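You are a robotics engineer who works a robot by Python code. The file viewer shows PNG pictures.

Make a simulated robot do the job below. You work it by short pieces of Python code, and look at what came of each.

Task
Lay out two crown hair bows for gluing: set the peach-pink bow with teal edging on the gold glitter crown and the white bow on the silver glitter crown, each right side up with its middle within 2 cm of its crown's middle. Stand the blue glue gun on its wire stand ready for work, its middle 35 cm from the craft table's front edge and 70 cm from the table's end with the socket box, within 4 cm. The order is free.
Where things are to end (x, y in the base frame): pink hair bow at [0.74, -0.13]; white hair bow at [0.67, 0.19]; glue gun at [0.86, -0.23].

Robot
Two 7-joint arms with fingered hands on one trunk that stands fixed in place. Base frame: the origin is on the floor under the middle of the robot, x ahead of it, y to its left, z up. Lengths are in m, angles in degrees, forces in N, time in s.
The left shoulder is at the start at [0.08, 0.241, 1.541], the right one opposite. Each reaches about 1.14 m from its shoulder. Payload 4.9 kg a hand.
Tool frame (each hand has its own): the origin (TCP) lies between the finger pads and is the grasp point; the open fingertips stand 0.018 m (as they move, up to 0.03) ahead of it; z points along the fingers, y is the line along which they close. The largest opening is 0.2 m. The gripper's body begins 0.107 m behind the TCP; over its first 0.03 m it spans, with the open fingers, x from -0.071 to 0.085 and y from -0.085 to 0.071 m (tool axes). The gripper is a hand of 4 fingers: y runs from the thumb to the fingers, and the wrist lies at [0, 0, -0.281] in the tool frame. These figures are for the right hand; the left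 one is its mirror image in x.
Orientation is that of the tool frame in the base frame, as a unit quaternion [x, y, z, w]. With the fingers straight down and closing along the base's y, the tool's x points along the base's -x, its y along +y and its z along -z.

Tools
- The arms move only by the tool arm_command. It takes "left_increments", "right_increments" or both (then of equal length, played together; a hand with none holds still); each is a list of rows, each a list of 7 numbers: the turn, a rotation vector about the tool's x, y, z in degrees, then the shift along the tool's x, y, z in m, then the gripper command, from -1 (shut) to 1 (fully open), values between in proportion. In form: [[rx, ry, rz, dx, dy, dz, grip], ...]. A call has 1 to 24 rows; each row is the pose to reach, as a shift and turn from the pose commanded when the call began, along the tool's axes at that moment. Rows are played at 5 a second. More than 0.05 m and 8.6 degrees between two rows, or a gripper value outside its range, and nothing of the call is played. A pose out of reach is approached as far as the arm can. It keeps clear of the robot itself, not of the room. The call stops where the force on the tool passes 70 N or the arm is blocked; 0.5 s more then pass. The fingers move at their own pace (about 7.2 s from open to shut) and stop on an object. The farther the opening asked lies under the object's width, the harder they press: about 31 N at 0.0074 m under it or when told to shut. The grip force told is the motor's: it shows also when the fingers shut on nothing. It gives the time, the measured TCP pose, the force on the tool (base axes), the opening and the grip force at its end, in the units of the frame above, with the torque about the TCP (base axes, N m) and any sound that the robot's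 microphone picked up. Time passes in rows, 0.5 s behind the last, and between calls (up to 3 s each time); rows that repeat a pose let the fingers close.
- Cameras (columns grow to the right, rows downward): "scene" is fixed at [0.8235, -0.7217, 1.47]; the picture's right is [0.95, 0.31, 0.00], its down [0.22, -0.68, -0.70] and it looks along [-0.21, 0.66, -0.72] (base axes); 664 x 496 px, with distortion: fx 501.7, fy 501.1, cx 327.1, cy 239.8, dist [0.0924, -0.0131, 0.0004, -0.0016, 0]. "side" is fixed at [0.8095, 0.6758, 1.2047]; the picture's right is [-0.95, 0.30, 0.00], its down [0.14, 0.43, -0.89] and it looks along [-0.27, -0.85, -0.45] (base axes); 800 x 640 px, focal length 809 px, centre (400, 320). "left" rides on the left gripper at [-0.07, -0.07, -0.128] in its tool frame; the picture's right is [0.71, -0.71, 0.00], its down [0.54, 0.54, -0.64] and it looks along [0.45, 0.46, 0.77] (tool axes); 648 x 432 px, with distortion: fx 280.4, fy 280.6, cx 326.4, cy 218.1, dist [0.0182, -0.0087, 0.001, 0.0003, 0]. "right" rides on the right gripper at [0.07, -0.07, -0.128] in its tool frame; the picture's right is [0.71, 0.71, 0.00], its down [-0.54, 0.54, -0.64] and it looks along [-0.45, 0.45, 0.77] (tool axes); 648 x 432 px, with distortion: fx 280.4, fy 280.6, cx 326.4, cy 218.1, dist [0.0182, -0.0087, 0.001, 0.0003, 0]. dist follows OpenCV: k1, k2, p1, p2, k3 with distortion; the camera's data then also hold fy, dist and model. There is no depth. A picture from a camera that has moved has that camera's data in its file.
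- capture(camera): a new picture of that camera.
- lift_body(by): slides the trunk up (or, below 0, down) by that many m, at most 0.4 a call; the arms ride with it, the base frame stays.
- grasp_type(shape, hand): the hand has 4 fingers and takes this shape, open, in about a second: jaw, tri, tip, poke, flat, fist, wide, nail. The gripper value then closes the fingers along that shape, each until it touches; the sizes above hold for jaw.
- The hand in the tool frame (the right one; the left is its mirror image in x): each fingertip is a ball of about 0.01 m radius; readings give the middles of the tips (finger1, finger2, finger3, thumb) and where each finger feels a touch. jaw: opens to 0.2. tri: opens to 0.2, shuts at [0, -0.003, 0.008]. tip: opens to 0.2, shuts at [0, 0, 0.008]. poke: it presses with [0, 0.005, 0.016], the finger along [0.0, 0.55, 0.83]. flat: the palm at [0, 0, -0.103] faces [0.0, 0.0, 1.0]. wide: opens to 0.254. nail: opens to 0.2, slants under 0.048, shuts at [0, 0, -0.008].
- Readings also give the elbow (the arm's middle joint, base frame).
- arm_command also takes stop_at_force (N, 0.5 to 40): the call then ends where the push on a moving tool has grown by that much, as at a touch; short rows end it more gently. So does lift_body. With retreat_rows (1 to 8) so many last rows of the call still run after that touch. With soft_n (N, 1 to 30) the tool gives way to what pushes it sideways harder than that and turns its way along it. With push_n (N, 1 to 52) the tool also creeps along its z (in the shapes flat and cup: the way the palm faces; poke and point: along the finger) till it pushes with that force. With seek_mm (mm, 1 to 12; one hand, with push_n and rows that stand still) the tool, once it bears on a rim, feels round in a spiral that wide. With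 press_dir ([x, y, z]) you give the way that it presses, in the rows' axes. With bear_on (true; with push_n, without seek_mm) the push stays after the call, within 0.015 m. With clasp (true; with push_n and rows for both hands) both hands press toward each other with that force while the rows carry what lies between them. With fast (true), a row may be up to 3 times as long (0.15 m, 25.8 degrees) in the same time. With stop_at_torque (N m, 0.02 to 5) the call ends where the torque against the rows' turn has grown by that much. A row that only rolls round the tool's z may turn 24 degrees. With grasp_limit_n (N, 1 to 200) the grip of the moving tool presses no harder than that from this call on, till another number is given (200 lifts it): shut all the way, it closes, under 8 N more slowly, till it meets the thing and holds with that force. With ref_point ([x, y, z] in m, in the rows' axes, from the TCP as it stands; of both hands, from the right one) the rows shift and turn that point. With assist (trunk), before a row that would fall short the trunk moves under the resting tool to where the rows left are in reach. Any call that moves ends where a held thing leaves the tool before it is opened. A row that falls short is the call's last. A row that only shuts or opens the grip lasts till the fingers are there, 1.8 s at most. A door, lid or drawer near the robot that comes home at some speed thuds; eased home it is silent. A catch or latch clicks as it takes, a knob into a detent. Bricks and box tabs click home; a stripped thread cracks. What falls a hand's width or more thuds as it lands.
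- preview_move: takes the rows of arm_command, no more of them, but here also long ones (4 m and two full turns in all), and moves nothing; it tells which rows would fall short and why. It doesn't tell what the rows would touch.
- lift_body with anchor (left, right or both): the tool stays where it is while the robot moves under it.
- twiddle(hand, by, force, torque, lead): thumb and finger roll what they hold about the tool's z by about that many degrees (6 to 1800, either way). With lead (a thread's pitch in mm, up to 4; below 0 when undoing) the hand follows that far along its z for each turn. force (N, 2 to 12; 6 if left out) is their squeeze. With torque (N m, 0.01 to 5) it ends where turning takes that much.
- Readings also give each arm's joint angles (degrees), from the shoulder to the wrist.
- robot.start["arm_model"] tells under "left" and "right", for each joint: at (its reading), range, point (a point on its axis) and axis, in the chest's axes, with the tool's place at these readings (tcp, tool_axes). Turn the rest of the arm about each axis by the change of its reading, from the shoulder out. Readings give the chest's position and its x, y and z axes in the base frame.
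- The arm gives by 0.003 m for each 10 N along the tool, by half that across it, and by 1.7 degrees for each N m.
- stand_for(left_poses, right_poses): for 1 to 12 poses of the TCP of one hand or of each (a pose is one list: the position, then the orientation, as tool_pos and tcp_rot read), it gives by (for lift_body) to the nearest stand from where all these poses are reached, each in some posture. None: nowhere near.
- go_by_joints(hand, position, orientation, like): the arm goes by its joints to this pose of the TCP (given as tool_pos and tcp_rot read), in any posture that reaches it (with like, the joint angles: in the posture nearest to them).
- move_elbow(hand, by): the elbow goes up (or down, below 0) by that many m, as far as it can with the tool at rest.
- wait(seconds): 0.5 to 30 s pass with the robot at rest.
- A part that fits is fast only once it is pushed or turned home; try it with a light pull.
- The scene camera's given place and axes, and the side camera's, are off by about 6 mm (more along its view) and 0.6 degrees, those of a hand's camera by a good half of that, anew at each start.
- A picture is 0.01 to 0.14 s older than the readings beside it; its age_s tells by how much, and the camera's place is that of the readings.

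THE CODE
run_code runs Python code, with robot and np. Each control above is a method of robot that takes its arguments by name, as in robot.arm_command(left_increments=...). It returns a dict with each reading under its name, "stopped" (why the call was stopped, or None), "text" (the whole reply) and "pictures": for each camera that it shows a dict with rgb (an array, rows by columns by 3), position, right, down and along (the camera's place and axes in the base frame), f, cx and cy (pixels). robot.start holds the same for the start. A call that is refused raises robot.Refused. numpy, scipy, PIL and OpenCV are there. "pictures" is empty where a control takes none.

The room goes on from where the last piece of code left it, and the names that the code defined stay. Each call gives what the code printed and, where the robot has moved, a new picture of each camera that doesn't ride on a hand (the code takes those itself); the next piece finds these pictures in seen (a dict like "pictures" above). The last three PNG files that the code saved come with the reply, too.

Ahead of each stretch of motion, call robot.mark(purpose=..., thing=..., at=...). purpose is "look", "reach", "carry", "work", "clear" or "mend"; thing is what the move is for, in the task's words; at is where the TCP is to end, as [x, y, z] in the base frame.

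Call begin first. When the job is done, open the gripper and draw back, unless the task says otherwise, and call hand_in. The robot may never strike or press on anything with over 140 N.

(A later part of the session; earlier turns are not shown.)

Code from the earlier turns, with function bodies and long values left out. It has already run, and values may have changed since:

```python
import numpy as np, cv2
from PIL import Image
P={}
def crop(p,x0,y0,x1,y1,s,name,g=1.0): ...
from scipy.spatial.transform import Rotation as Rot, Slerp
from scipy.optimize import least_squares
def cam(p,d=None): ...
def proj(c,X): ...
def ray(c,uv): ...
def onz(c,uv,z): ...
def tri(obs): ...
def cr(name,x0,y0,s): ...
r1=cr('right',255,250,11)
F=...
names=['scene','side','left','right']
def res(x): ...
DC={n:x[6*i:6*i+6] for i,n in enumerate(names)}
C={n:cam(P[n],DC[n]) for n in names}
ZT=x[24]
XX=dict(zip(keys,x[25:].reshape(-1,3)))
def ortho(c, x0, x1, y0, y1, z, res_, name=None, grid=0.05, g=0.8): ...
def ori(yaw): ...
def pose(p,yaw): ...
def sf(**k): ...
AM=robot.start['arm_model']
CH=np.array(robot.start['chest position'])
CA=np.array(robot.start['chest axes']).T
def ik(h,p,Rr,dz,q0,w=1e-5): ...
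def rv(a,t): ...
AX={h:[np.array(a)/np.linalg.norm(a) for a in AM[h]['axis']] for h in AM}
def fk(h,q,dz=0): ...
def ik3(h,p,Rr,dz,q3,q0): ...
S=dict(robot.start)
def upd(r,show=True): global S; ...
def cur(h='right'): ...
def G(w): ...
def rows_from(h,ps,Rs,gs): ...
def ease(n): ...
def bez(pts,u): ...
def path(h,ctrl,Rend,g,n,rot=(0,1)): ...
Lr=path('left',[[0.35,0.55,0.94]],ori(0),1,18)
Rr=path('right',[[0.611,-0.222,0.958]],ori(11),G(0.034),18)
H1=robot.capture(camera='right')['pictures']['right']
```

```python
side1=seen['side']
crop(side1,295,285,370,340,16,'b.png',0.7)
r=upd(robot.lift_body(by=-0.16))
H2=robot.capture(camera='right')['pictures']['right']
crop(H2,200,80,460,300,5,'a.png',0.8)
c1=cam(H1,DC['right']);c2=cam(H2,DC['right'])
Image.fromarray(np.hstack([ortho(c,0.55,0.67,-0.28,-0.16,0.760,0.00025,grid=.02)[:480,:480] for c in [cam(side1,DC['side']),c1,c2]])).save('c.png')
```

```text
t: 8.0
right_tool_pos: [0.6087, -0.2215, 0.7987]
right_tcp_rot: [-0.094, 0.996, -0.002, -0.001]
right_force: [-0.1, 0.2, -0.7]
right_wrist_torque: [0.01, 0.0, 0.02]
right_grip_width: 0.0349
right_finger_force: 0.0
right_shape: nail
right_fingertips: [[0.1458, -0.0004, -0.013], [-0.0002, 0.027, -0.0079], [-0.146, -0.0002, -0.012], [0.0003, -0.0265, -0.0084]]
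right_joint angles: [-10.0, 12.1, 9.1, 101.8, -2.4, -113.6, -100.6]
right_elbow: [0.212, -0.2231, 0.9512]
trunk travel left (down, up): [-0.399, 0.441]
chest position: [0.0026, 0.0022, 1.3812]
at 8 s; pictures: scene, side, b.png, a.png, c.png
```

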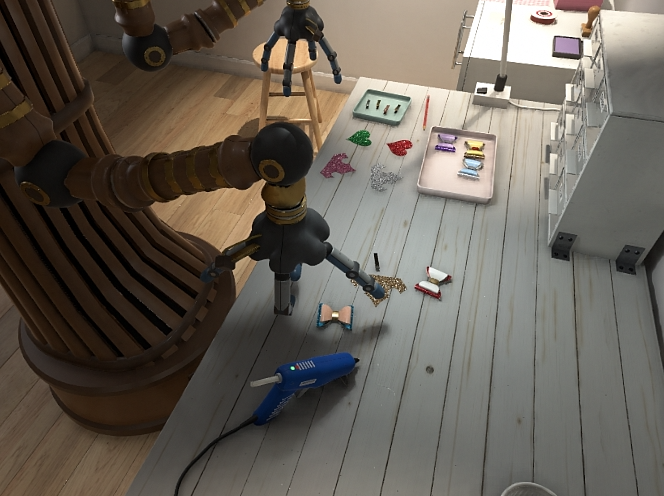

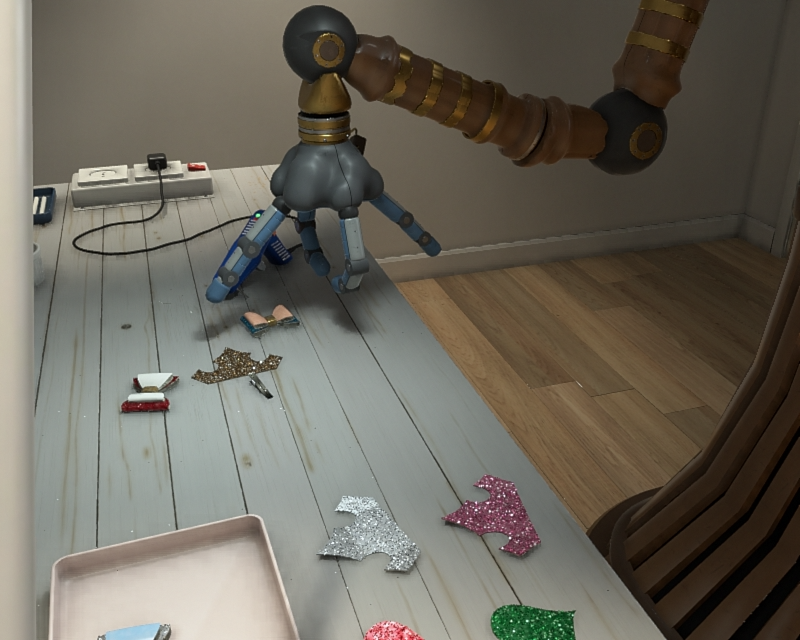

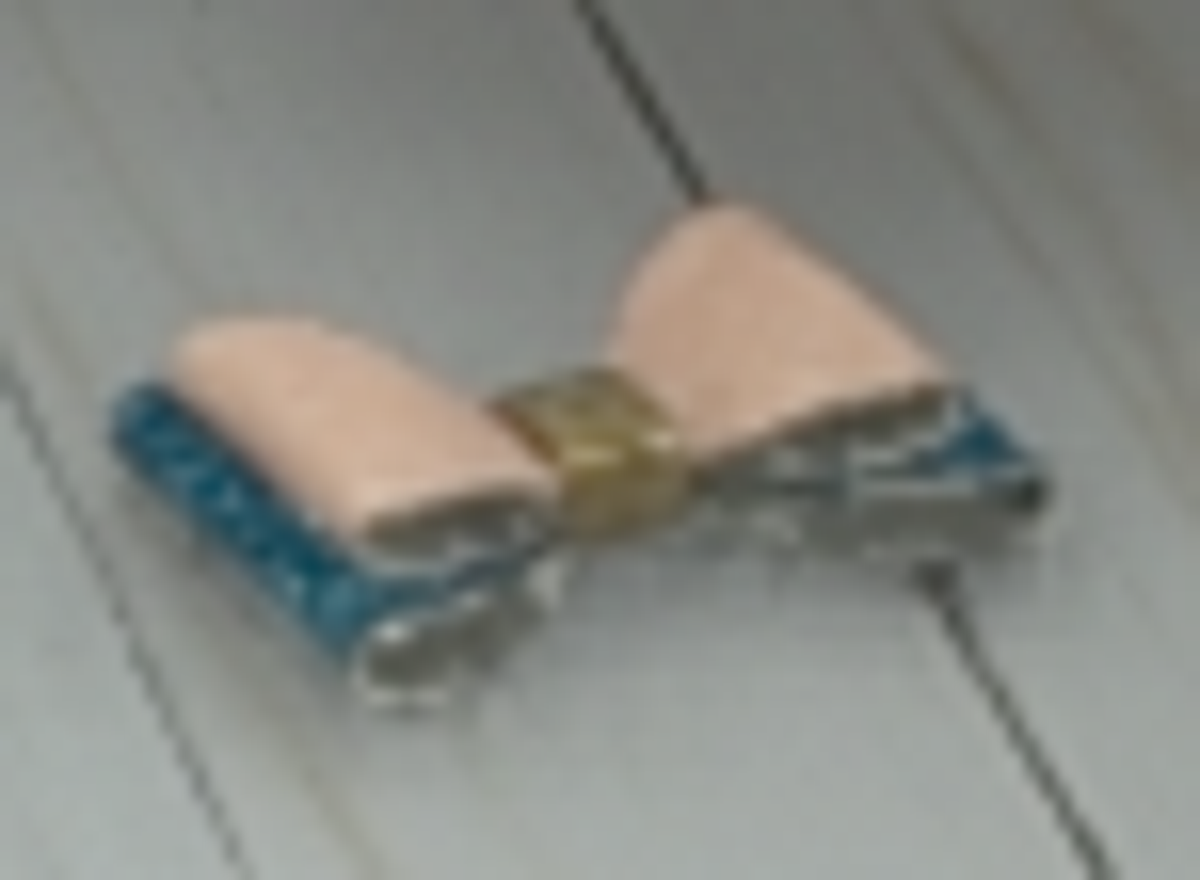

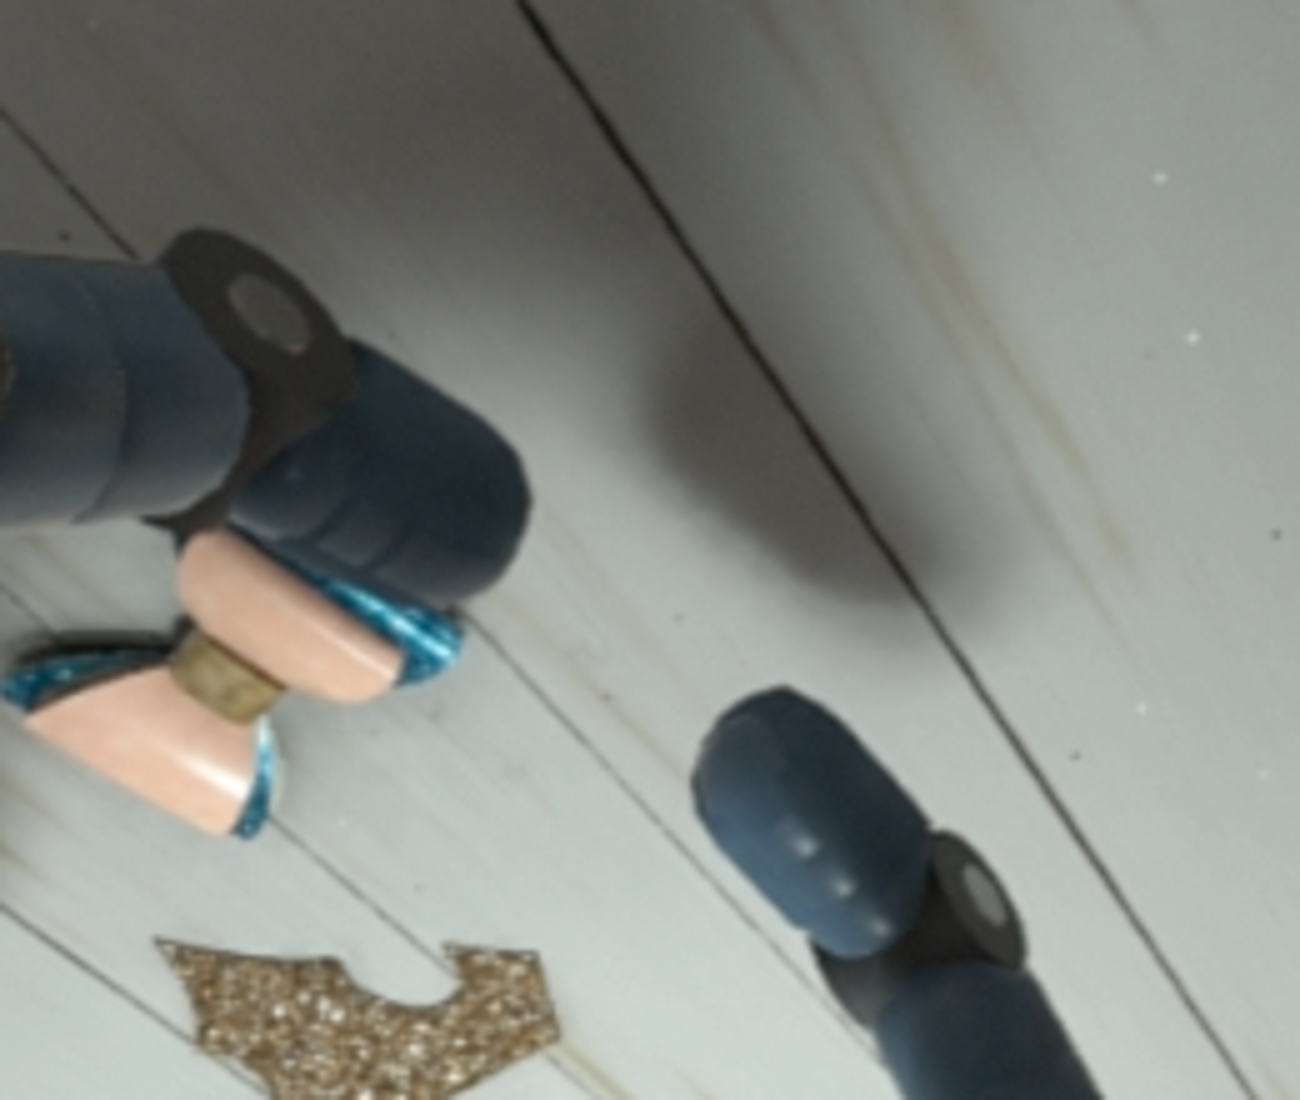

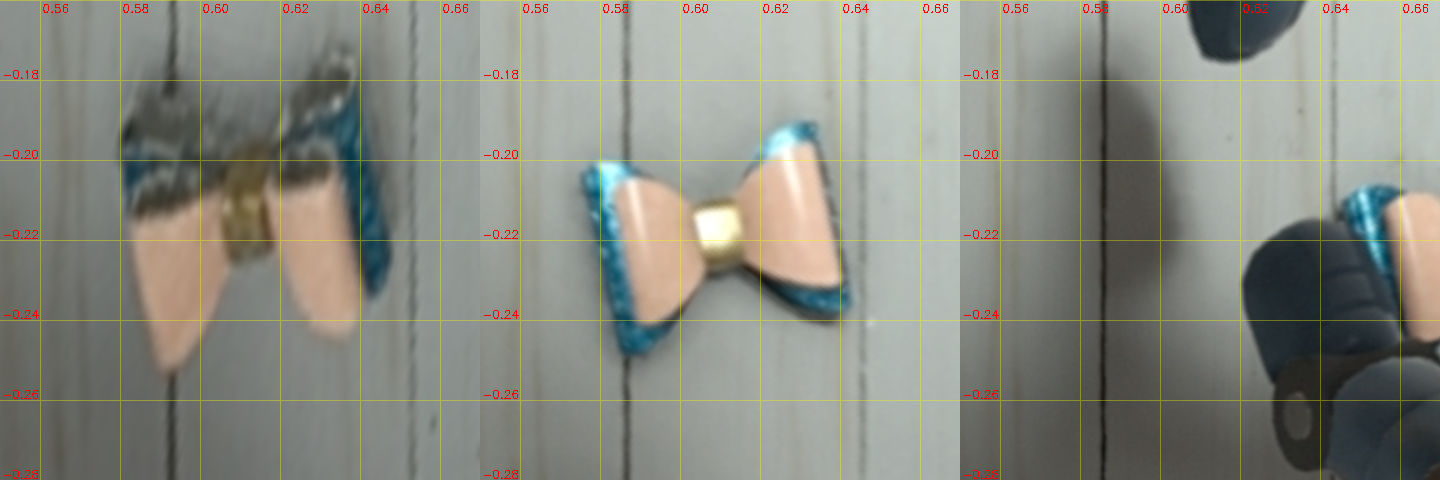

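```python
def cap(n): return robot.capture(camera=n)['pictures'][n]
A={n:cap(n) for n in ['scene','side','right']}
CC={n:cam(A[n],DC[n]) for n in A}
Image.fromarray(np.hstack([ortho(CC[n],0.62,0.74,-0.28,-0.16,0.760,0.00025,grid=.02)[:480,:480] for n in CC])).save('c.png')
Image.fromarray(np.hstack([ortho(c,0.55,0.85,-0.33,-0.03,0.7505,0.000625,grid=.05)[:480,:480] for c in [CC['scene'],c1,CC['right']]])).save('b.png')
d=np.abs(A['right']['rgb'].astype(int)-H2['rgb']).mean(2);print(d.max(),(d>25).sum())
crop(A['right'],0,0,648,432,2,'a.png',0.8)
```

```text
15.333333333333334 0
at 8 s; pictures: c.png, b.png, a.png
```

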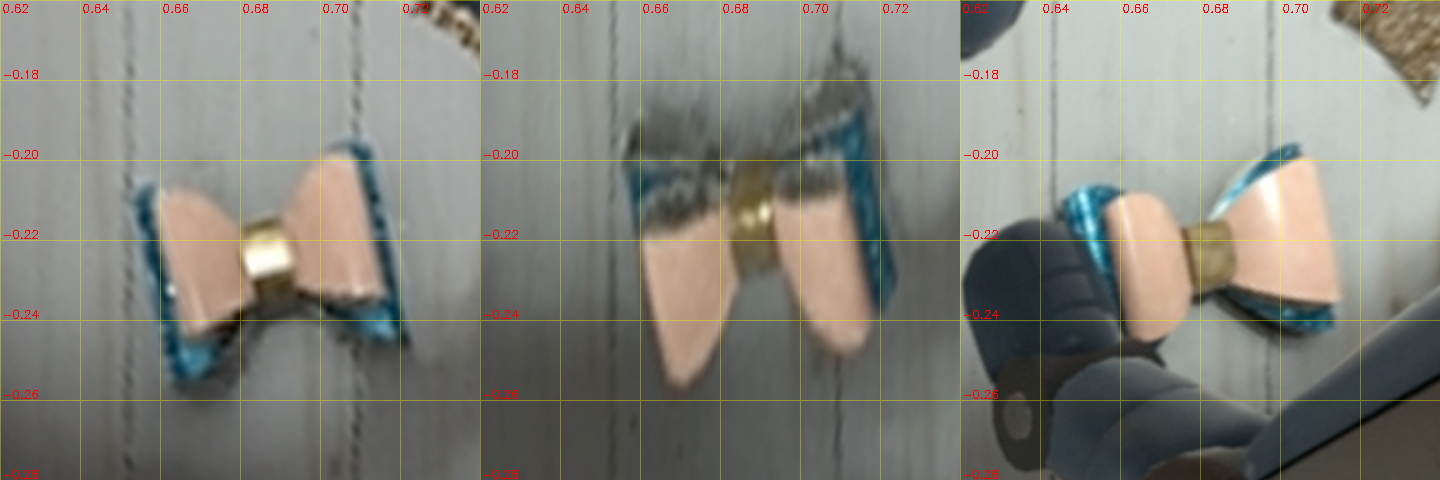

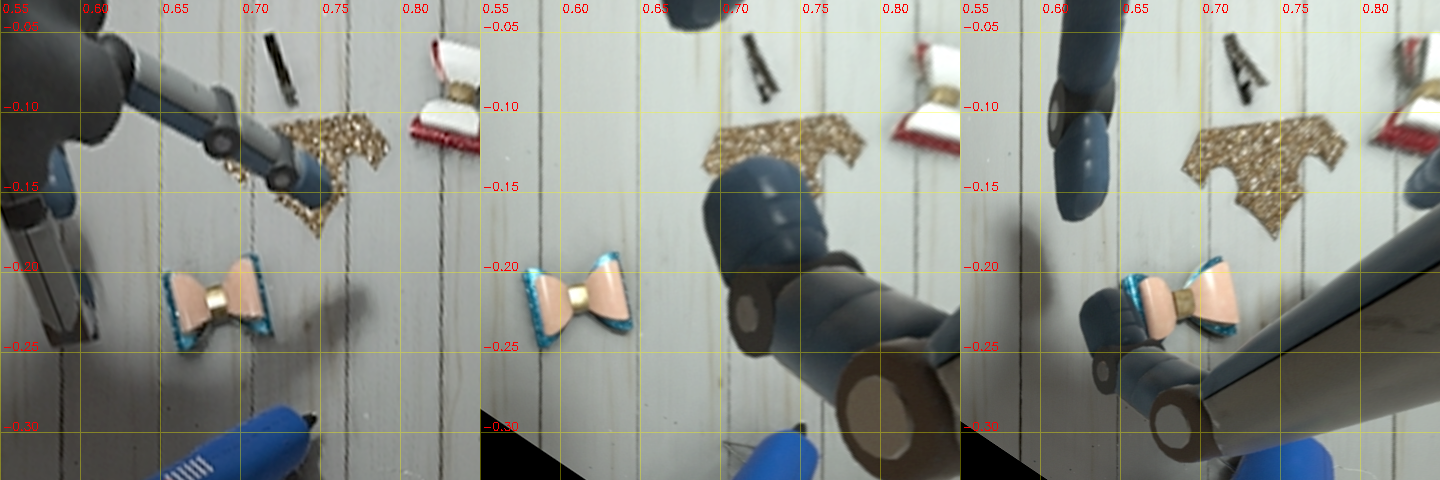

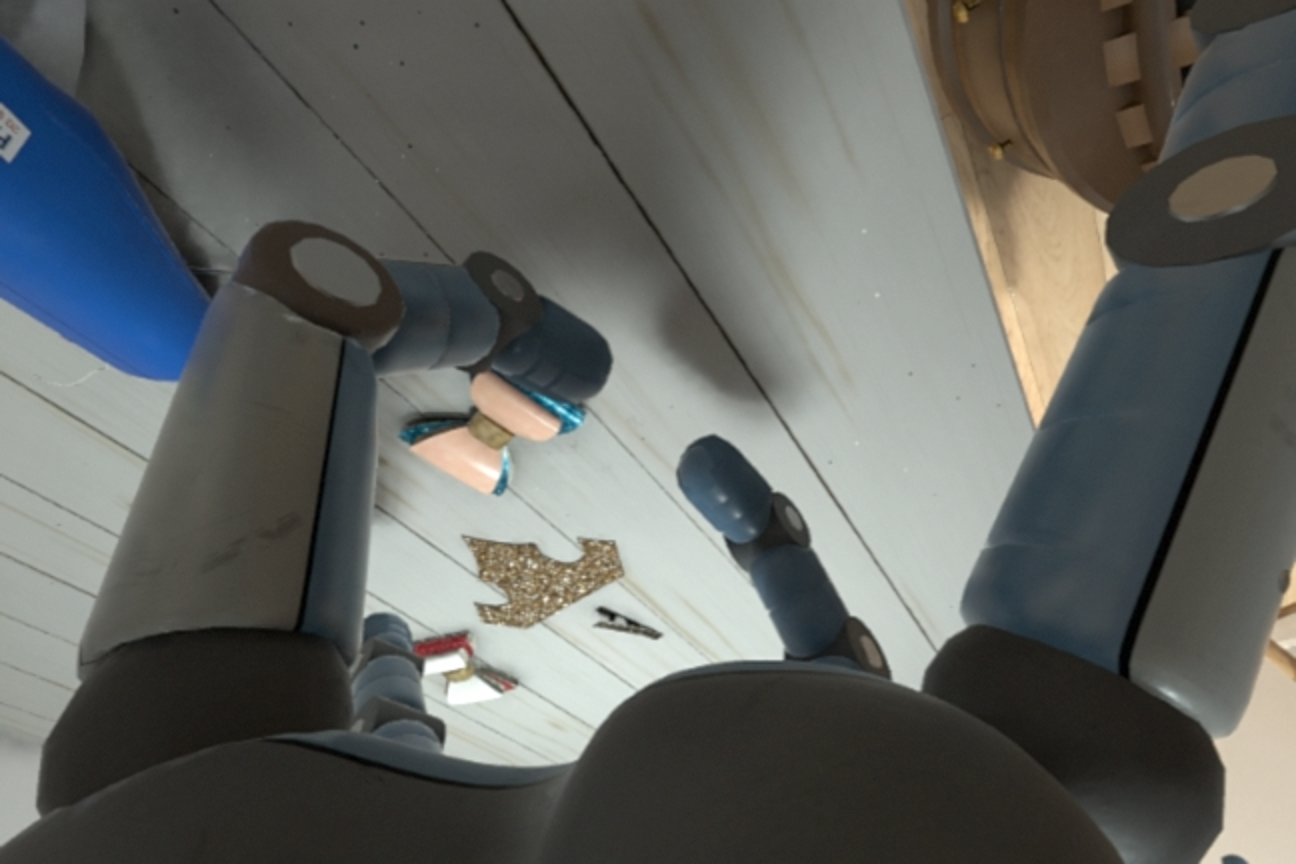

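```python
h1=cr('h1',0,0,2);h2=cr('h2',200,80,5);h2b=cr('h2',0,0,2);d4=cr('side',295,285,16)
V={'scene':(P['scene'],0),'side':(P['side'],1),'left':(P['left'],2),'right':(P['right'],3),'h1':(H1,3),'h2':(H2,3)}
F['pknot']+=[h1(655,203),d4(595,415)]
for k,o in dict(g_pxt=[h1(528,425),h2b(474,603)],g_pxc=[h1(531,441),h2b(484,622)],g_bpx=[h1(563,447),h2b(526,628)],g_bmx=[h1(636,396),h2(560,1038)],g_mxc=[h1(629,366),h2(540,953)],wknot=[h1(512,489),h2b(459,675)],T_k1=[h1(479,212)],footL=[h1(426,156)],nozzle=[h1(383,225)],p_tip=[h1(893,568)],g_tip=[h2(155,938)],g_mxt=[h2(442,945)]).items(): F[k]+=o
F['pknot2']=[h2(230,685),('scene',tuple(proj(CC['scene'],[0.6868,-0.2225,.76])[0])),('side',tuple(proj(CC['side'],[0.6885,-0.2205,.76])[0]))]
p2,R2=cur()
KN=[(p2+R2.apply([0.0003,-0.0265,-0.0084]),h2(430,500),1.5),(p2+R2.apply([-0.0002,0.027,-0.0079]),h2(775,772),1.5)]
def BA():
    global DC,C,XX,ZT
    keys=list(F)
    X0=np.array([tri([(cam(V[n][0]),uv) for n,uv in F[k]]) for k in keys])
    def res(x):
        Cv={n:cam(p,x[6*i:6*i+6]) for n,(p,i) in V.items()}
        X=x[25:].reshape(-1,3);out=[]
        for k,Xk in zip(keys,X):
            for n,uv in F[k]: out+=list((proj(Cv[n],Xk)[0]-uv)/0.6)
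            if k.startswith('T_'): out.append((Xk[2]-x[24])/0.0004)
        for Xk,(n,uv),s in KN: out+=list((proj(Cv[n],Xk)[0]-uv)/s)
        for i in range(4):
            s=1 if i<2 else .6
            out+=list(x[6*i:6*i+3]/(np.array([.004,.004,.007])*s))+list(x[6*i+3:6*i+6]/(np.radians(.4)*s))
        return np.array(out)
    x=least_squares(res,np.r_[np.zeros(24),0.75,X0.ravel()],loss='soft_l1',x_scale=0.01).x
    DC={n:x[6*i:6*i+6] for i,n in enumerate(names)};C={n:cam(p,x[6*i:6*i+6]) for n,(p,i) in V.items()}
    for n in names: print(n,DC[n][:3],np.degrees(DC[n][3:]))
    ZT=x[24];print('table',ZT);XX=dict(zip(keys,x[25:].reshape(-1,3)))
    for k in keys: print(k,XX[k],[round(float(np.linalg.norm(proj(C[n],XX[k])[0]-uv)),1) for n,uv in F[k]])
    for Xk,(n,uv),s in KN: print(proj(C[n],Xk)[0]-uv)
BA()
```

```text
scene [ 0.0058 -0.0019  0.0018] [0.2863 0.1593 0.1911]
side [0.0054 0.0003 0.0004] [ 0.1902  0.1434 -0.1099]
left [ 0.0039 -0.0003  0.0012] [-0.0494  0.32   -0.0601]
right [ 0.0012  0.0051 -0.0036] [ 0.4299  0.1532 -0.5268]
table 0.7524777800439506
g_tip [ 0.7458 -0.1785  0.7537] [0.1, 0.1, 2.3, 0.4]
g_mxc [ 0.6868 -0.1347  0.7539] [0.4, 0.2, 0.3, 0.1, 0.4]
g_mxt [ 0.7001 -0.1467  0.7541] [0.6, 0.8, 0.4, 0.8]
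g_bmx [ 0.698  -0.1112  0.7539] [0.2, 0.3, 0.5, 0.6, 0.5]
g_bpx [ 0.7738 -0.1015  0.7532] [1.4, 0.3, 0.3, 0.2, 0.5]
g_pxc [ 0.7898 -0.1201  0.7536] [0.9, 0.2, 0.3, 0.5, 0.6]
g_pxt [ 0.781  -0.1355  0.7536] [0.3, 0.3, 0.3, 0.9, 0.3]
wknot [ 0.8325 -0.0949  0.7617] [0.9, 0.7, 0.3, 0.3, 0.6]
pknot [ 0.6092 -0.2187  0.7629] [0.3, 0.8, 0.2, 0.5]
T_k1 [ 0.739  -0.2339  0.7525] [1.0, 0.6, 0.7, 40.6]
T_k2 [ 0.8567 -0.2724  0.7525] [0.3, 0.2, 0.8]
T_s1 [ 0.7495 -0.0379  0.7525] [0.3, 0.1]
p_tip [0.6102 0.1835 0.7569] [0.5, 0.2, 0.5, 1.8]
p_myt [0.5673 0.1483 0.7547] [0.2, 0.3, 0.4]
p_myc [0.5523 0.1384 0.7564] [0.1, 0.2, 0.4]
p_bmy [0.5317 0.1556 0.7545] [0.1, 0.0, 0.2]
p_bpy [0.5431 0.2318 0.7553] [0.1, 0.2, 0.8]
p_pyc [0.5661 0.243  0.7562] [0.2, 0.3, 0.1]
p_pyt [0.5785 0.2294 0.7554] [0.2, 0.2, 0.3]
gh [0.5508 0.3038 0.7537] [0.3, 0.2, 0.8]
rh [0.6498 0.3215 0.7476] [0.2, 0.6]
s_tip [0.719  0.1931 0.7566] [0.3, 0.4, 0.3]
s_pyt [0.6721 0.2236 0.7547] [0.0, 0.0]
s_pyc [0.6559 0.2321 0.7557] [0.2, 0.2]
s_bpy [0.638  0.2125 0.7534] [0.5, 0.6]
s_bmy [0.6565 0.137  0.7542] [0.1, 0.1]
T_s2 [0.6485 0.1076 0.7524] [0.3, 0.3]
T_s3 [0.7035 0.231  0.7525] [0.2, 0.2]
led [ 0.6708 -0.3824  0.8413] [0.2, 0.3, 0.3]
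stick [ 0.631  -0.4272  0.8552] [0.1, 0.1, 0.0]
nozzle [ 0.7458 -0.2949  0.7642] [0.9, 0.4, 0.3]
orange [ 0.6518 -0.3772  0.816 ] [0.1, 0.1]
cordexit [ 0.6286 -0.431   0.7641] [0.0, 0.0]
stickbase [ 0.6557 -0.3991  0.8342] [0.1, 0.1]
footL [ 0.7012 -0.3066  0.7551] [0.2, 0.9, 0.4]
pknot2 [ 0.6841 -0.2207  0.7615] [0.7, 0.3, 1.9]
[1.5626 0.7893]
[-0.7506  0.2703]
at 8 s; pictures: none, as the robot has not moved
```

```python
F['T_k1']=F['T_k1'][:3]; F['g_tip'][2]=r1(312,238)
import io,contextlib
b=io.StringIO()
with contextlib.redirect_stdout(b): BA()
print('\n'.join(l for l in b.getvalue().split('\n') if not l.startswith(('p_','T_'))))
def ontool(c,uv,xx):
    o=R2.inv().apply(c['t']-p2);d=R2.inv().apply(ray(c,uv));return o+d*(xx-o[0])/d[0]
for uv in [(335,272),(508,285),(250,240),(790,520),(868,647)]:
    t=ontool(C['h2'],h2b(*uv)[1],0.011);print(t, np.array([.684,-.221,.755])+R2.apply([0,t[1],t[2]]))
crop(A['side'],190,130,460,350,5,'a.png',0.7)
```

```text
scene [ 0.006  -0.0018  0.0014] [0.2979 0.1633 0.1602]
side [ 0.0059  0.0001 -0.0002] [ 0.1553  0.113  -0.0922]
left [ 0.0035 -0.0001  0.0013] [-0.0602  0.328  -0.0728]
right [ 0.001   0.005  -0.0038] [ 0.3873  0.2147 -0.5012]
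table 0.7524417551958147
g_tip [ 0.7462 -0.1786  0.7534] [0.1, 0.2, 0.4, 0.1]
g_mxc [ 0.6869 -0.1343  0.7537] [0.4, 0.2, 0.2, 0.2, 0.3]
g_mxt [ 0.7002 -0.1463  0.7539] [0.6, 0.7, 0.4, 0.9]
g_bmx [ 0.6982 -0.1108  0.7538] [0.2, 0.3, 0.4, 0.7, 0.5]
g_bpx [ 0.7739 -0.101   0.753 ] [1.3, 0.3, 0.3, 0.3, 0.5]
g_pxc [ 0.79   -0.1198  0.7535] [0.9, 0.2, 0.5, 0.4, 0.5]
g_pxt [ 0.7812 -0.1351  0.7535] [0.3, 0.3, 0.3, 0.9, 0.4]
wknot [ 0.8327 -0.0945  0.7616] [0.9, 0.8, 0.2, 0.4, 0.5]
pknot [ 0.6093 -0.2184  0.7627] [0.3, 0.7, 0.3, 0.3]
gh [0.5508 0.3044 0.7536] [0.3, 0.2, 0.8]
rh [0.6498 0.322  0.7476] [0.2, 0.6]
s_tip [0.7191 0.1936 0.7566] [0.3, 0.4, 0.3]
s_pyt [0.6721 0.2242 0.7547] [0.0, 0.0]
s_pyc [0.6559 0.2326 0.7557] [0.2, 0.2]
s_bpy [0.6381 0.213  0.7534] [0.5, 0.6]
s_bmy [0.6566 0.1375 0.7542] [0.1, 0.1]
led [ 0.671  -0.3823  0.841 ] [0.2, 0.3, 0.3]
stick [ 0.6312 -0.4271  0.8549] [0.0, 0.1, 0.0]
nozzle [ 0.746  -0.2947  0.7639] [0.9, 0.4, 0.3]
orange [ 0.652  -0.377   0.8157] [0.1, 0.1]
cordexit [ 0.6288 -0.4308  0.7636] [0.0, 0.0]
stickbase [ 0.6559 -0.399   0.8339] [0.1, 0.1]
footL [ 0.7014 -0.3064  0.7548] [0.1, 0.8, 0.4]
pknot2 [ 0.6843 -0.2205  0.7612] [0.7, 0.3, 2.0]
[1.5965 0.9155]
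[-0.8069  0.2718]

[ 0.011  -0.0765 -0.0523] [ 0.6984 -0.2959  0.8076]
[ 0.011  -0.0528 -0.0197] [ 0.6939 -0.2728  0.7749]
[ 0.011  -0.086  -0.0576] [ 0.7002 -0.3052  0.813 ]
[ 0.011   0.0494 -0.021 ] [ 0.6748 -0.1724  0.7758]
[ 0.011   0.0767 -0.05  ] [ 0.6697 -0.1455  0.8047]
at 8 s; pictures: a.png
```

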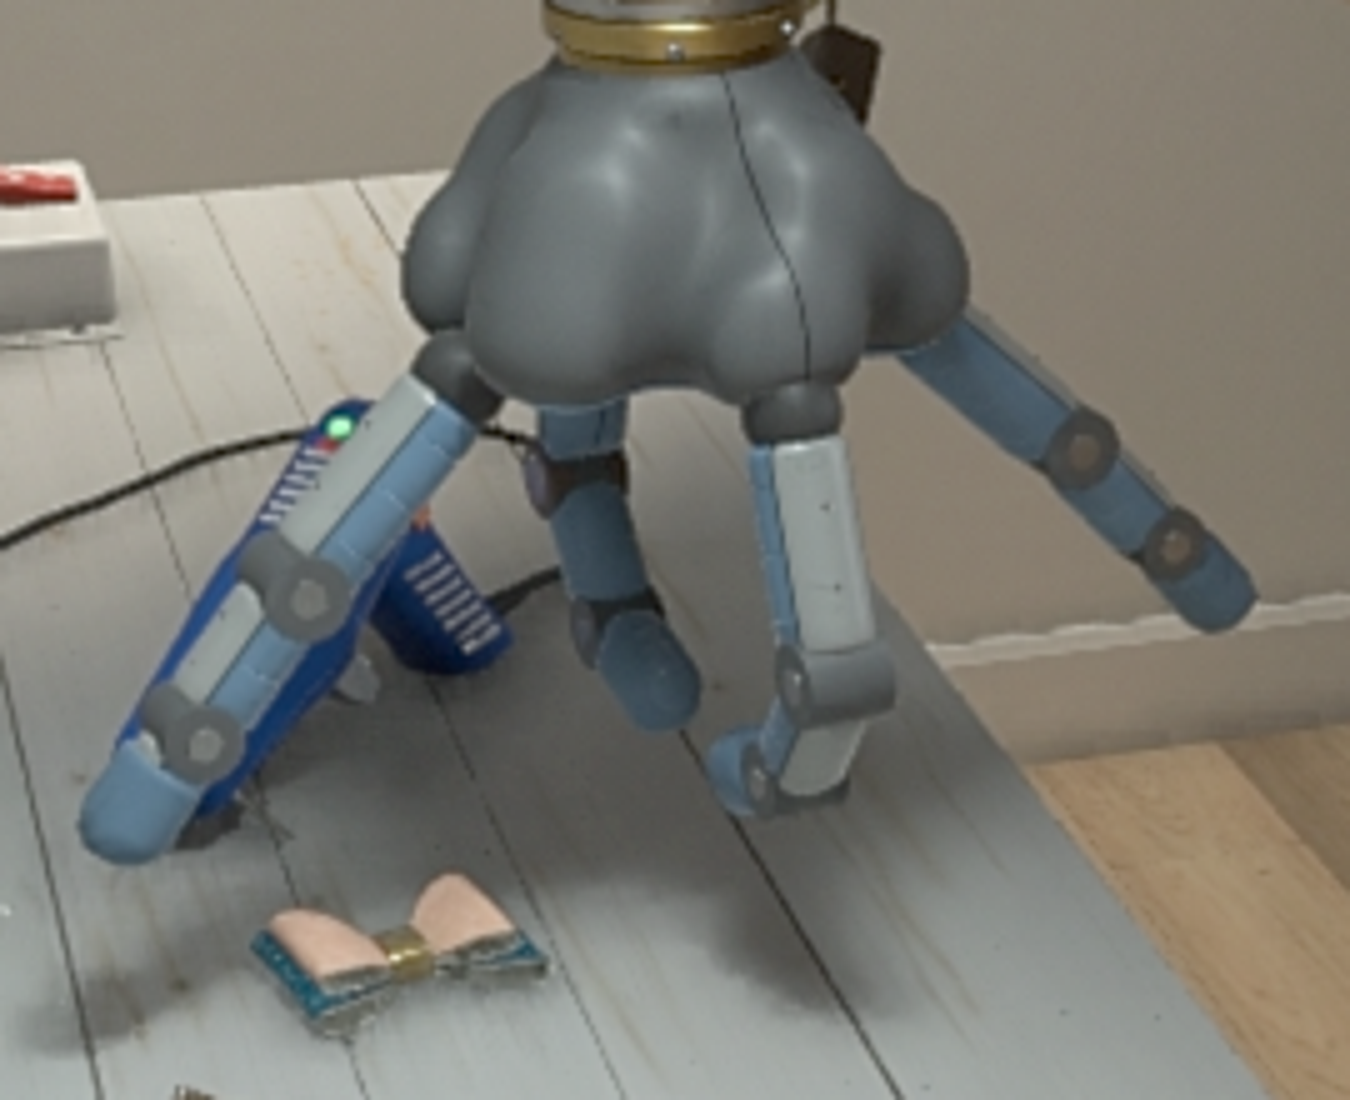

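```python
hd=np.radians(49.3); eu=np.array([np.cos(hd),np.sin(hd),0]); ev=np.array([-np.sin(hd),np.cos(hd),0]); ez=np.array([0,0,1.])
g0=np.array([*XX['stickbase'][:2],0])
for k in ['led','stick','nozzle','orange','cordexit','stickbase','footL']: print(k,np.array([eu,ev,ez])@(XX[k]-g0))
def planeview(c,v=0,g=.7):
    us=np.arange(-.08,.16,.0004);zs=np.arange(.87,.74,-.0004);U,Z=np.meshgrid(us,zs)
    pts=g0+U.reshape(-1,1)*eu+Z.reshape(-1,1)*ez+v*ev;uv=proj(c,pts).astype(np.float32)
    im=cv2.remap(c['rgb'],uv[:,0].reshape(U.shape),uv[:,1].reshape(U.shape),cv2.INTER_CUBIC);im=np.ascontiguousarray(((im/255.)**g*255).astype(np.uint8))
    for u in np.arange(-.08,.16,.02): x=int((u+.08)/.0004);cv2.line(im,(x,0),(x,400),(200,200,0),1);cv2.putText(im,f'{u:.2f}',(x,10),0,.35,(255,0,0))
    for z in np.arange(.75,.87,.02): y=int((.87-z)/.0004);cv2.line(im,(0,y),(700,y),(200,200,0),1);cv2.putText(im,f'{z:.2f}',(0,y),0,.35,(255,0,0))
    return im
Image.fromarray(np.vstack([np.hstack([planeview(C['scene']),planeview(C['side'])]),np.hstack([planeview(C['right']),planeview(C['h2'])])])).save('a.png')
from scipy import ndimage as ndi
def bluemask(rgb):
    a=rgb.astype(float);m=(a[...,2]>1.55*a[...,1]*0.9)&(a[...,2]>2.0*a[...,0])&(a[...,2]>25)
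    m=ndi.binary_fill_holes(ndi.binary_closing(np.pad(m,4,'edge'),iterations=3))[4:-4,4:-4];return m
us=np.arange(-.06,.15,.002);vs=np.arange(-.04,.0401,.001);zs=np.arange(.752,.87,.001)
U,Vv,Z=np.meshgrid(us,vs,zs,indexing='ij');pts=g0+U.reshape(-1,1)*eu+Vv.reshape(-1,1)*ev+Z.reshape(-1,1)*ez
occ=np.ones(len(pts),bool)
for n in ['scene','side','right','h1','h2']:
    m=bluemask(C[n]['rgb']);uv=np.round(proj(C[n],pts)).astype(int)
    if n=='h2': m[:,88:]=True
    ins=(uv[:,0]>=10)&(uv[:,0]<m.shape[1])&(uv[:,1]>=(38 if n=='h1' else 0))&(uv[:,1]<m.shape[0])
    if n=='h2': ins&=uv[:,0]>16
    ok=np.ones(len(pts),bool);ok[ins]=m[uv[ins,1],uv[ins,0]];occ&=ok
O=occ.reshape(U.shape);GP=pts[occ]
for i in range(0,len(us),5):
    if O[i].any(): print(round(us[i],3),'v',vs[O[i].any(1)][[0,-1]],'z',zs[O[i].any(0)][[0,-1]])
Image.fromarray((np.hstack([np.pad(O[i].T[::-1],1,constant_values=1) for i in range(30,100,8)])*255).astype(np.uint8)).resize((83*9*2,240),0).save('b.png')
for yaw in [11,7,3]:
    ks=np.array([np.array([.684,-.2205,.754])+ori(yaw).apply([x,-.0765,-.052]) for x in [-.011,0,.011]])
    print(yaw,min(np.linalg.norm(GP-k,axis=1).min() for k in ks)-.013)
```

```text
led [ 0.0225 -0.0005  0.841 ]
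stick [-0.0375  0.0004  0.8549]
nozzle [ 0.1377 -0.0003  0.7639]
orange [0.0141 0.0173 0.8157]
cordexit [-0.0418 -0.0002  0.7636]
stickbase [0.     0.     0.8339]
footL [0.0998 0.0259 0.7548]
code16:21: RuntimeWarning: invalid value encountered in cast
  m=bluemask(C[n]['rgb']);uv=np.round(proj(C[n],pts)).astype(int)
-0.04 v [-0.009  0.011] z [0.752 0.768]
-0.03 v [-0.013  0.013] z [0.752 0.785]
-0.02 v [-0.012  0.006] z [0.754 0.795]
-0.01 v [-0.012  0.011] z [0.761 0.819]
0.0 v [-0.015  0.013] z [0.767 0.838]
0.01 v [-0.016  0.017] z [0.775 0.843]
0.02 v [-0.015  0.019] z [0.779 0.844]
0.03 v [-0.021  0.026] z [0.777 0.838]
0.04 v [-0.024  0.025] z [0.783 0.832]
0.05 v [-0.025  0.024] z [0.77  0.827]
0.06 v [-0.024  0.022] z [0.762 0.825]
0.07 v [-0.021  0.021] z [0.759 0.823]
0.08 v [-0.021  0.021] z [0.757 0.817]
0.09 v [-0.02   0.019] z [0.754 0.81 ]
0.1 v [-0.019  0.019] z [0.755 0.804]
0.11 v [-0.017  0.015] z [0.76  0.796]
0.12 v [-0.013  0.011] z [0.766 0.788]
11 0.010410946719658415
7 0.011636780658648512
3 0.012357667048886254
at 8 s; pictures: a.png, b.png
```

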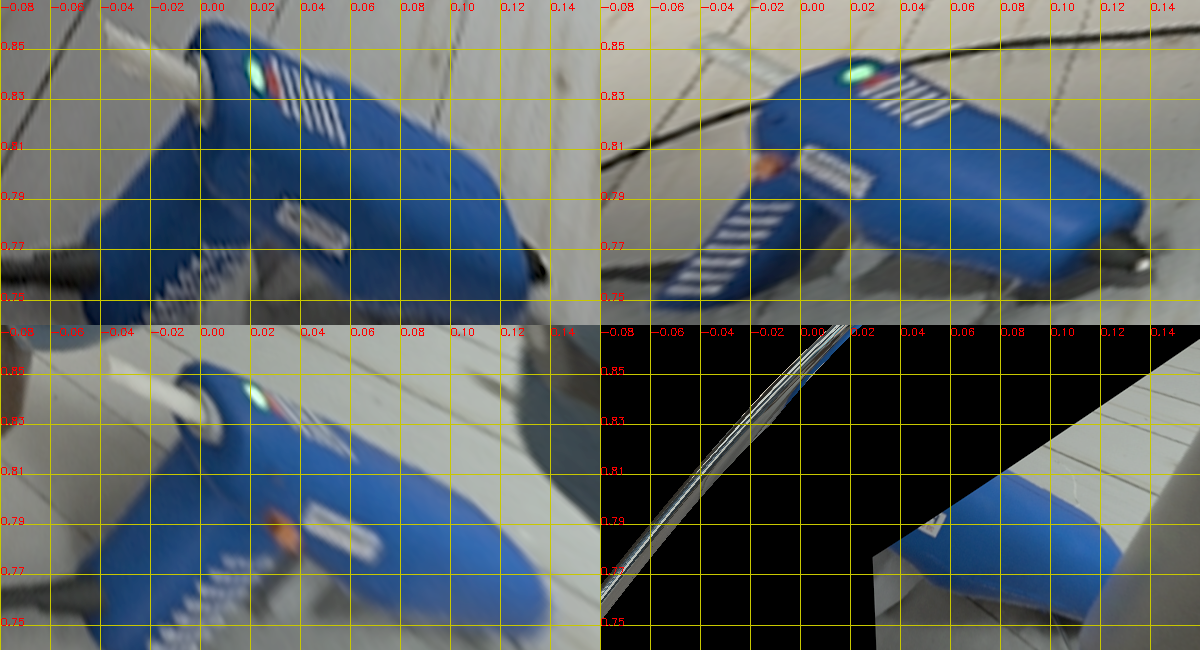

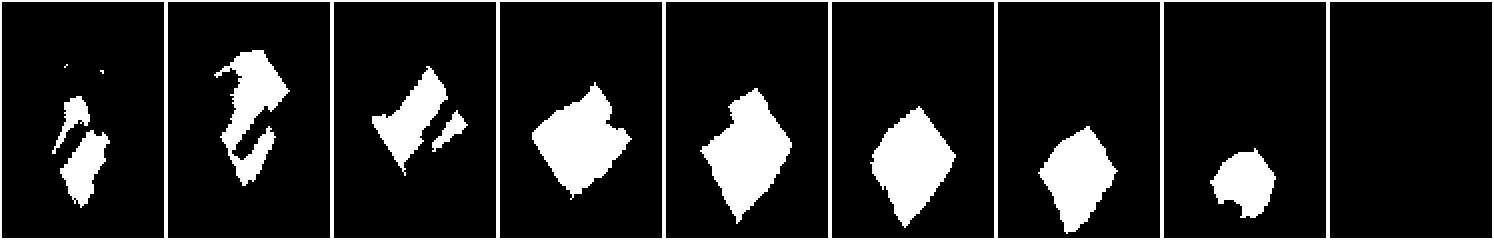

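```python
robot.mark(purpose='reach',thing='peach-pink bow with teal edging',at=[0.684,-0.2205,0.756])
T=[0.684,-0.2205]
rows=path('right',[T+[.80],T+[.795],T+[.79],T+[.759]],ori(9.5),G(0.031),10)
r=upd(robot.arm_command(right_increments=rows))
def handview(name='a.png',extra=None):
    H=cap('right');c=cam(H,DC['right']);crop(H,200,100,460,320,5,name,0.8);return H,c
H3,c3=handview()
Image.fromarray(np.hstack([ortho(c,0.62,0.74,-0.28,-0.16,0.7615,0.00025,grid=.02)[:480,:480] for c in [cam(cap('scene'),DC['scene']),cam(cap('side'),DC['side']),c3]])).save('c.png')
```

```text
t: 10.4
right_tool_pos: [0.6868, -0.2191, 0.7586]
right_tcp_rot: [-0.086, 0.996, -0.001, 0.001]
right_force: [-0.3, 0.0, 0.9]
right_wrist_torque: [-0.01, 0.03, 0.03]
right_grip_width: 0.0304
right_finger_force: 0.0
right_shape: nail
right_fingertips: [[0.1458, -0.0004, -0.013], [-0.0003, 0.0246, -0.0081], [-0.146, -0.0002, -0.012], [-0.0006, -0.0249, -0.0081]]
right_joint angles: [-8.3, 20.4, 8.6, 84.6, -3.1, -104.5, -100.4]
right_elbow: [0.272, -0.2173, 0.9763]
right joints allow a turn about the tool's z of: [320.0, -80.0]
trunk travel left (down, up): [-0.399, 0.441]
chest position: [0.0044, 0.0014, 1.3807]
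at 10 s; pictures: scene, side, a.png, c.png
```

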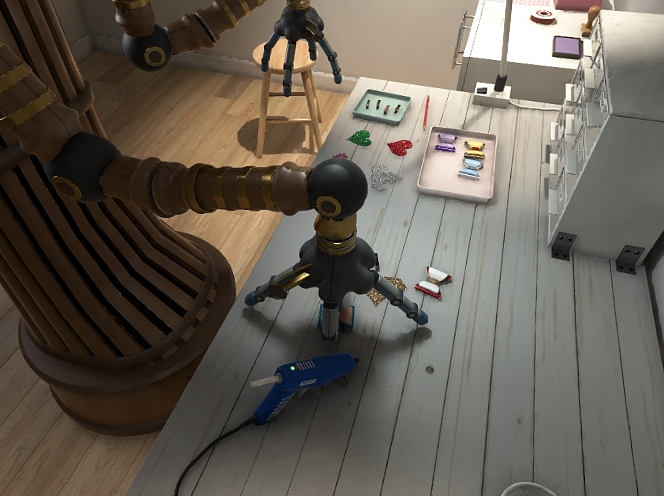

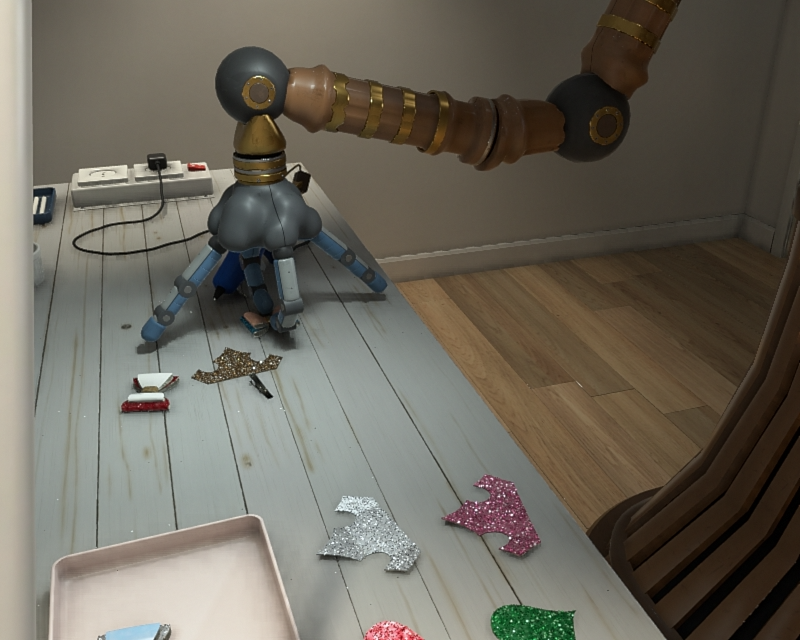

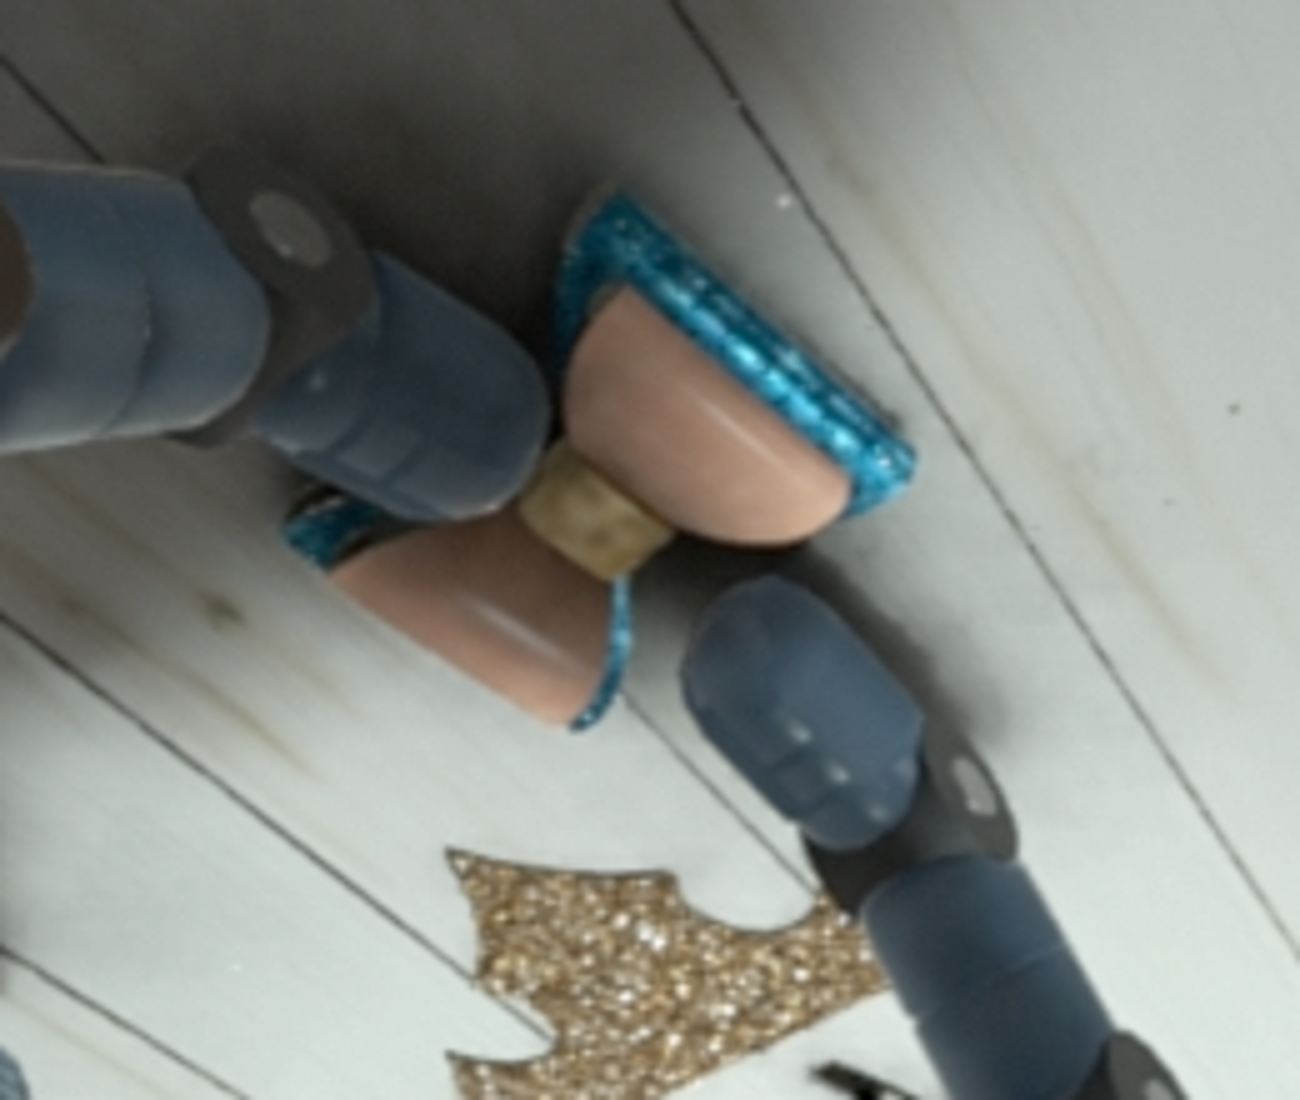

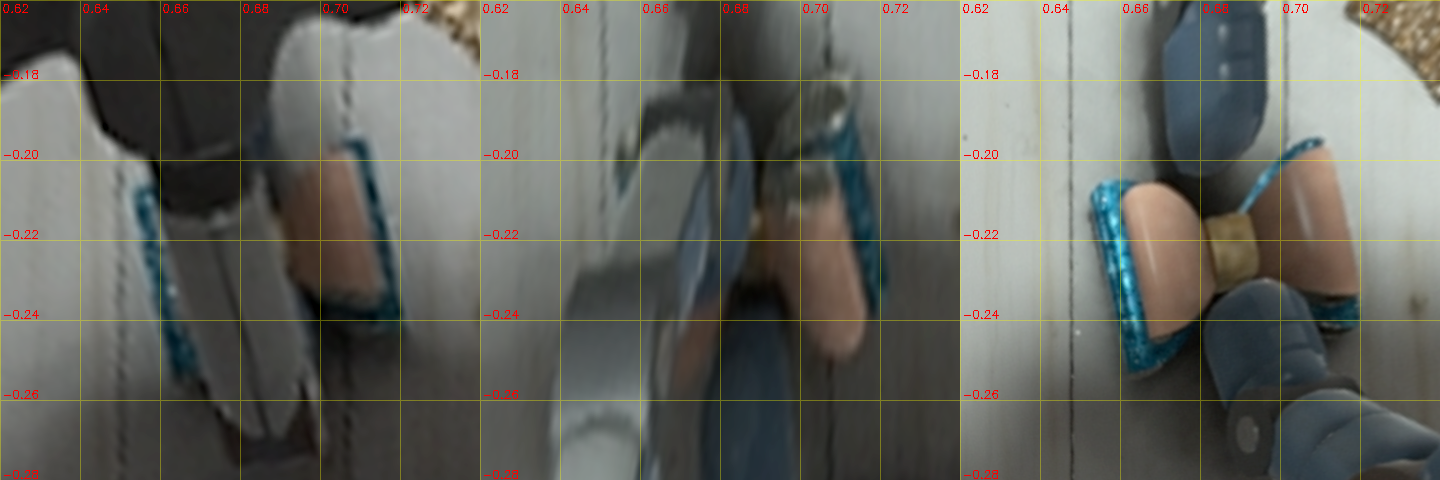

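```python
g=G(0.031)
r=upd(robot.arm_command(right_increments=[[0,0,0,0,-.001,.001,g]]+[[0,0,0,0,-.002,.002,g]]*3,push_n=3))
r=upd(robot.arm_command(right_increments=[[0,0,0,0,0,0,-1]]*2,push_n=3,grasp_limit_n=5))
H4,c4=handview()
```

```text
t: 11.6
right_tool_pos: [0.6871, -0.2226, 0.7535]
right_tcp_rot: [-0.086, 0.996, -0.001, 0.002]
right_force: [-0.6, -0.5, 0.0]
right_mean force: [-0.04, -0.01, 0.13]
right_wrist_torque: [0.0, 0.03, -0.01]
right_grip_width: 0.0304
right_finger_force: 0.2
right_shape: nail
right_fingertips: [[0.1458, -0.0004, -0.013], [-0.0003, 0.0246, -0.0081], [-0.146, -0.0002, -0.012], [-0.0006, -0.0249, -0.0081]]
right_joint angles: [-8.1, 20.3, 8.6, 84.0, -3.1, -103.6, -100.5]
right_elbow: [0.2704, -0.2204, 0.9753]
right joints allow a turn about the tool's z of: [320.0, -80.0]
trunk travel left (down, up): [-0.399, 0.441]
chest position: [0.0043, 0.0014, 1.3807]
t: 13.9
right_tool_pos: [0.6882, -0.2216, 0.7543]
right_tcp_rot: [-0.086, 0.996, -0.001, 0.002]
right_force: [0.2, -0.6, 7.2]
right_mean force: [-0.3, 0.16, 5.62]
right_wrist_torque: [-0.01, 0.04, 0.02]
right_grip_width: 0.0116
right_finger_force: 4.7
right_shape: nail
right_fingertips: [[0.1328, -0.0005, -0.0038], [-0.0004, 0.0162, -0.0078], [-0.1317, -0.0003, -0.0031], [0.0006, -0.0152, -0.0075]]
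right_touch: [[0.1335, 0.0001, 0.004], [0.0022, 0.008, -0.0024], [-0.1324, -0.0002, 0.0054], [0.0015, -0.0082, -0.0033]]
right_joint angles: [-8.1, 20.5, 8.6, 83.8, -3.1, -103.7, -100.5]
right_elbow: [0.2741, -0.2181, 0.9777]
right joints allow a turn about the tool's z of: [320.0, -80.0]
trunk travel left (down, up): [-0.399, 0.441]
chest position: [0.0035, 0.0019, 1.3819]
at 14 s; pictures: scene, side, a.png
```

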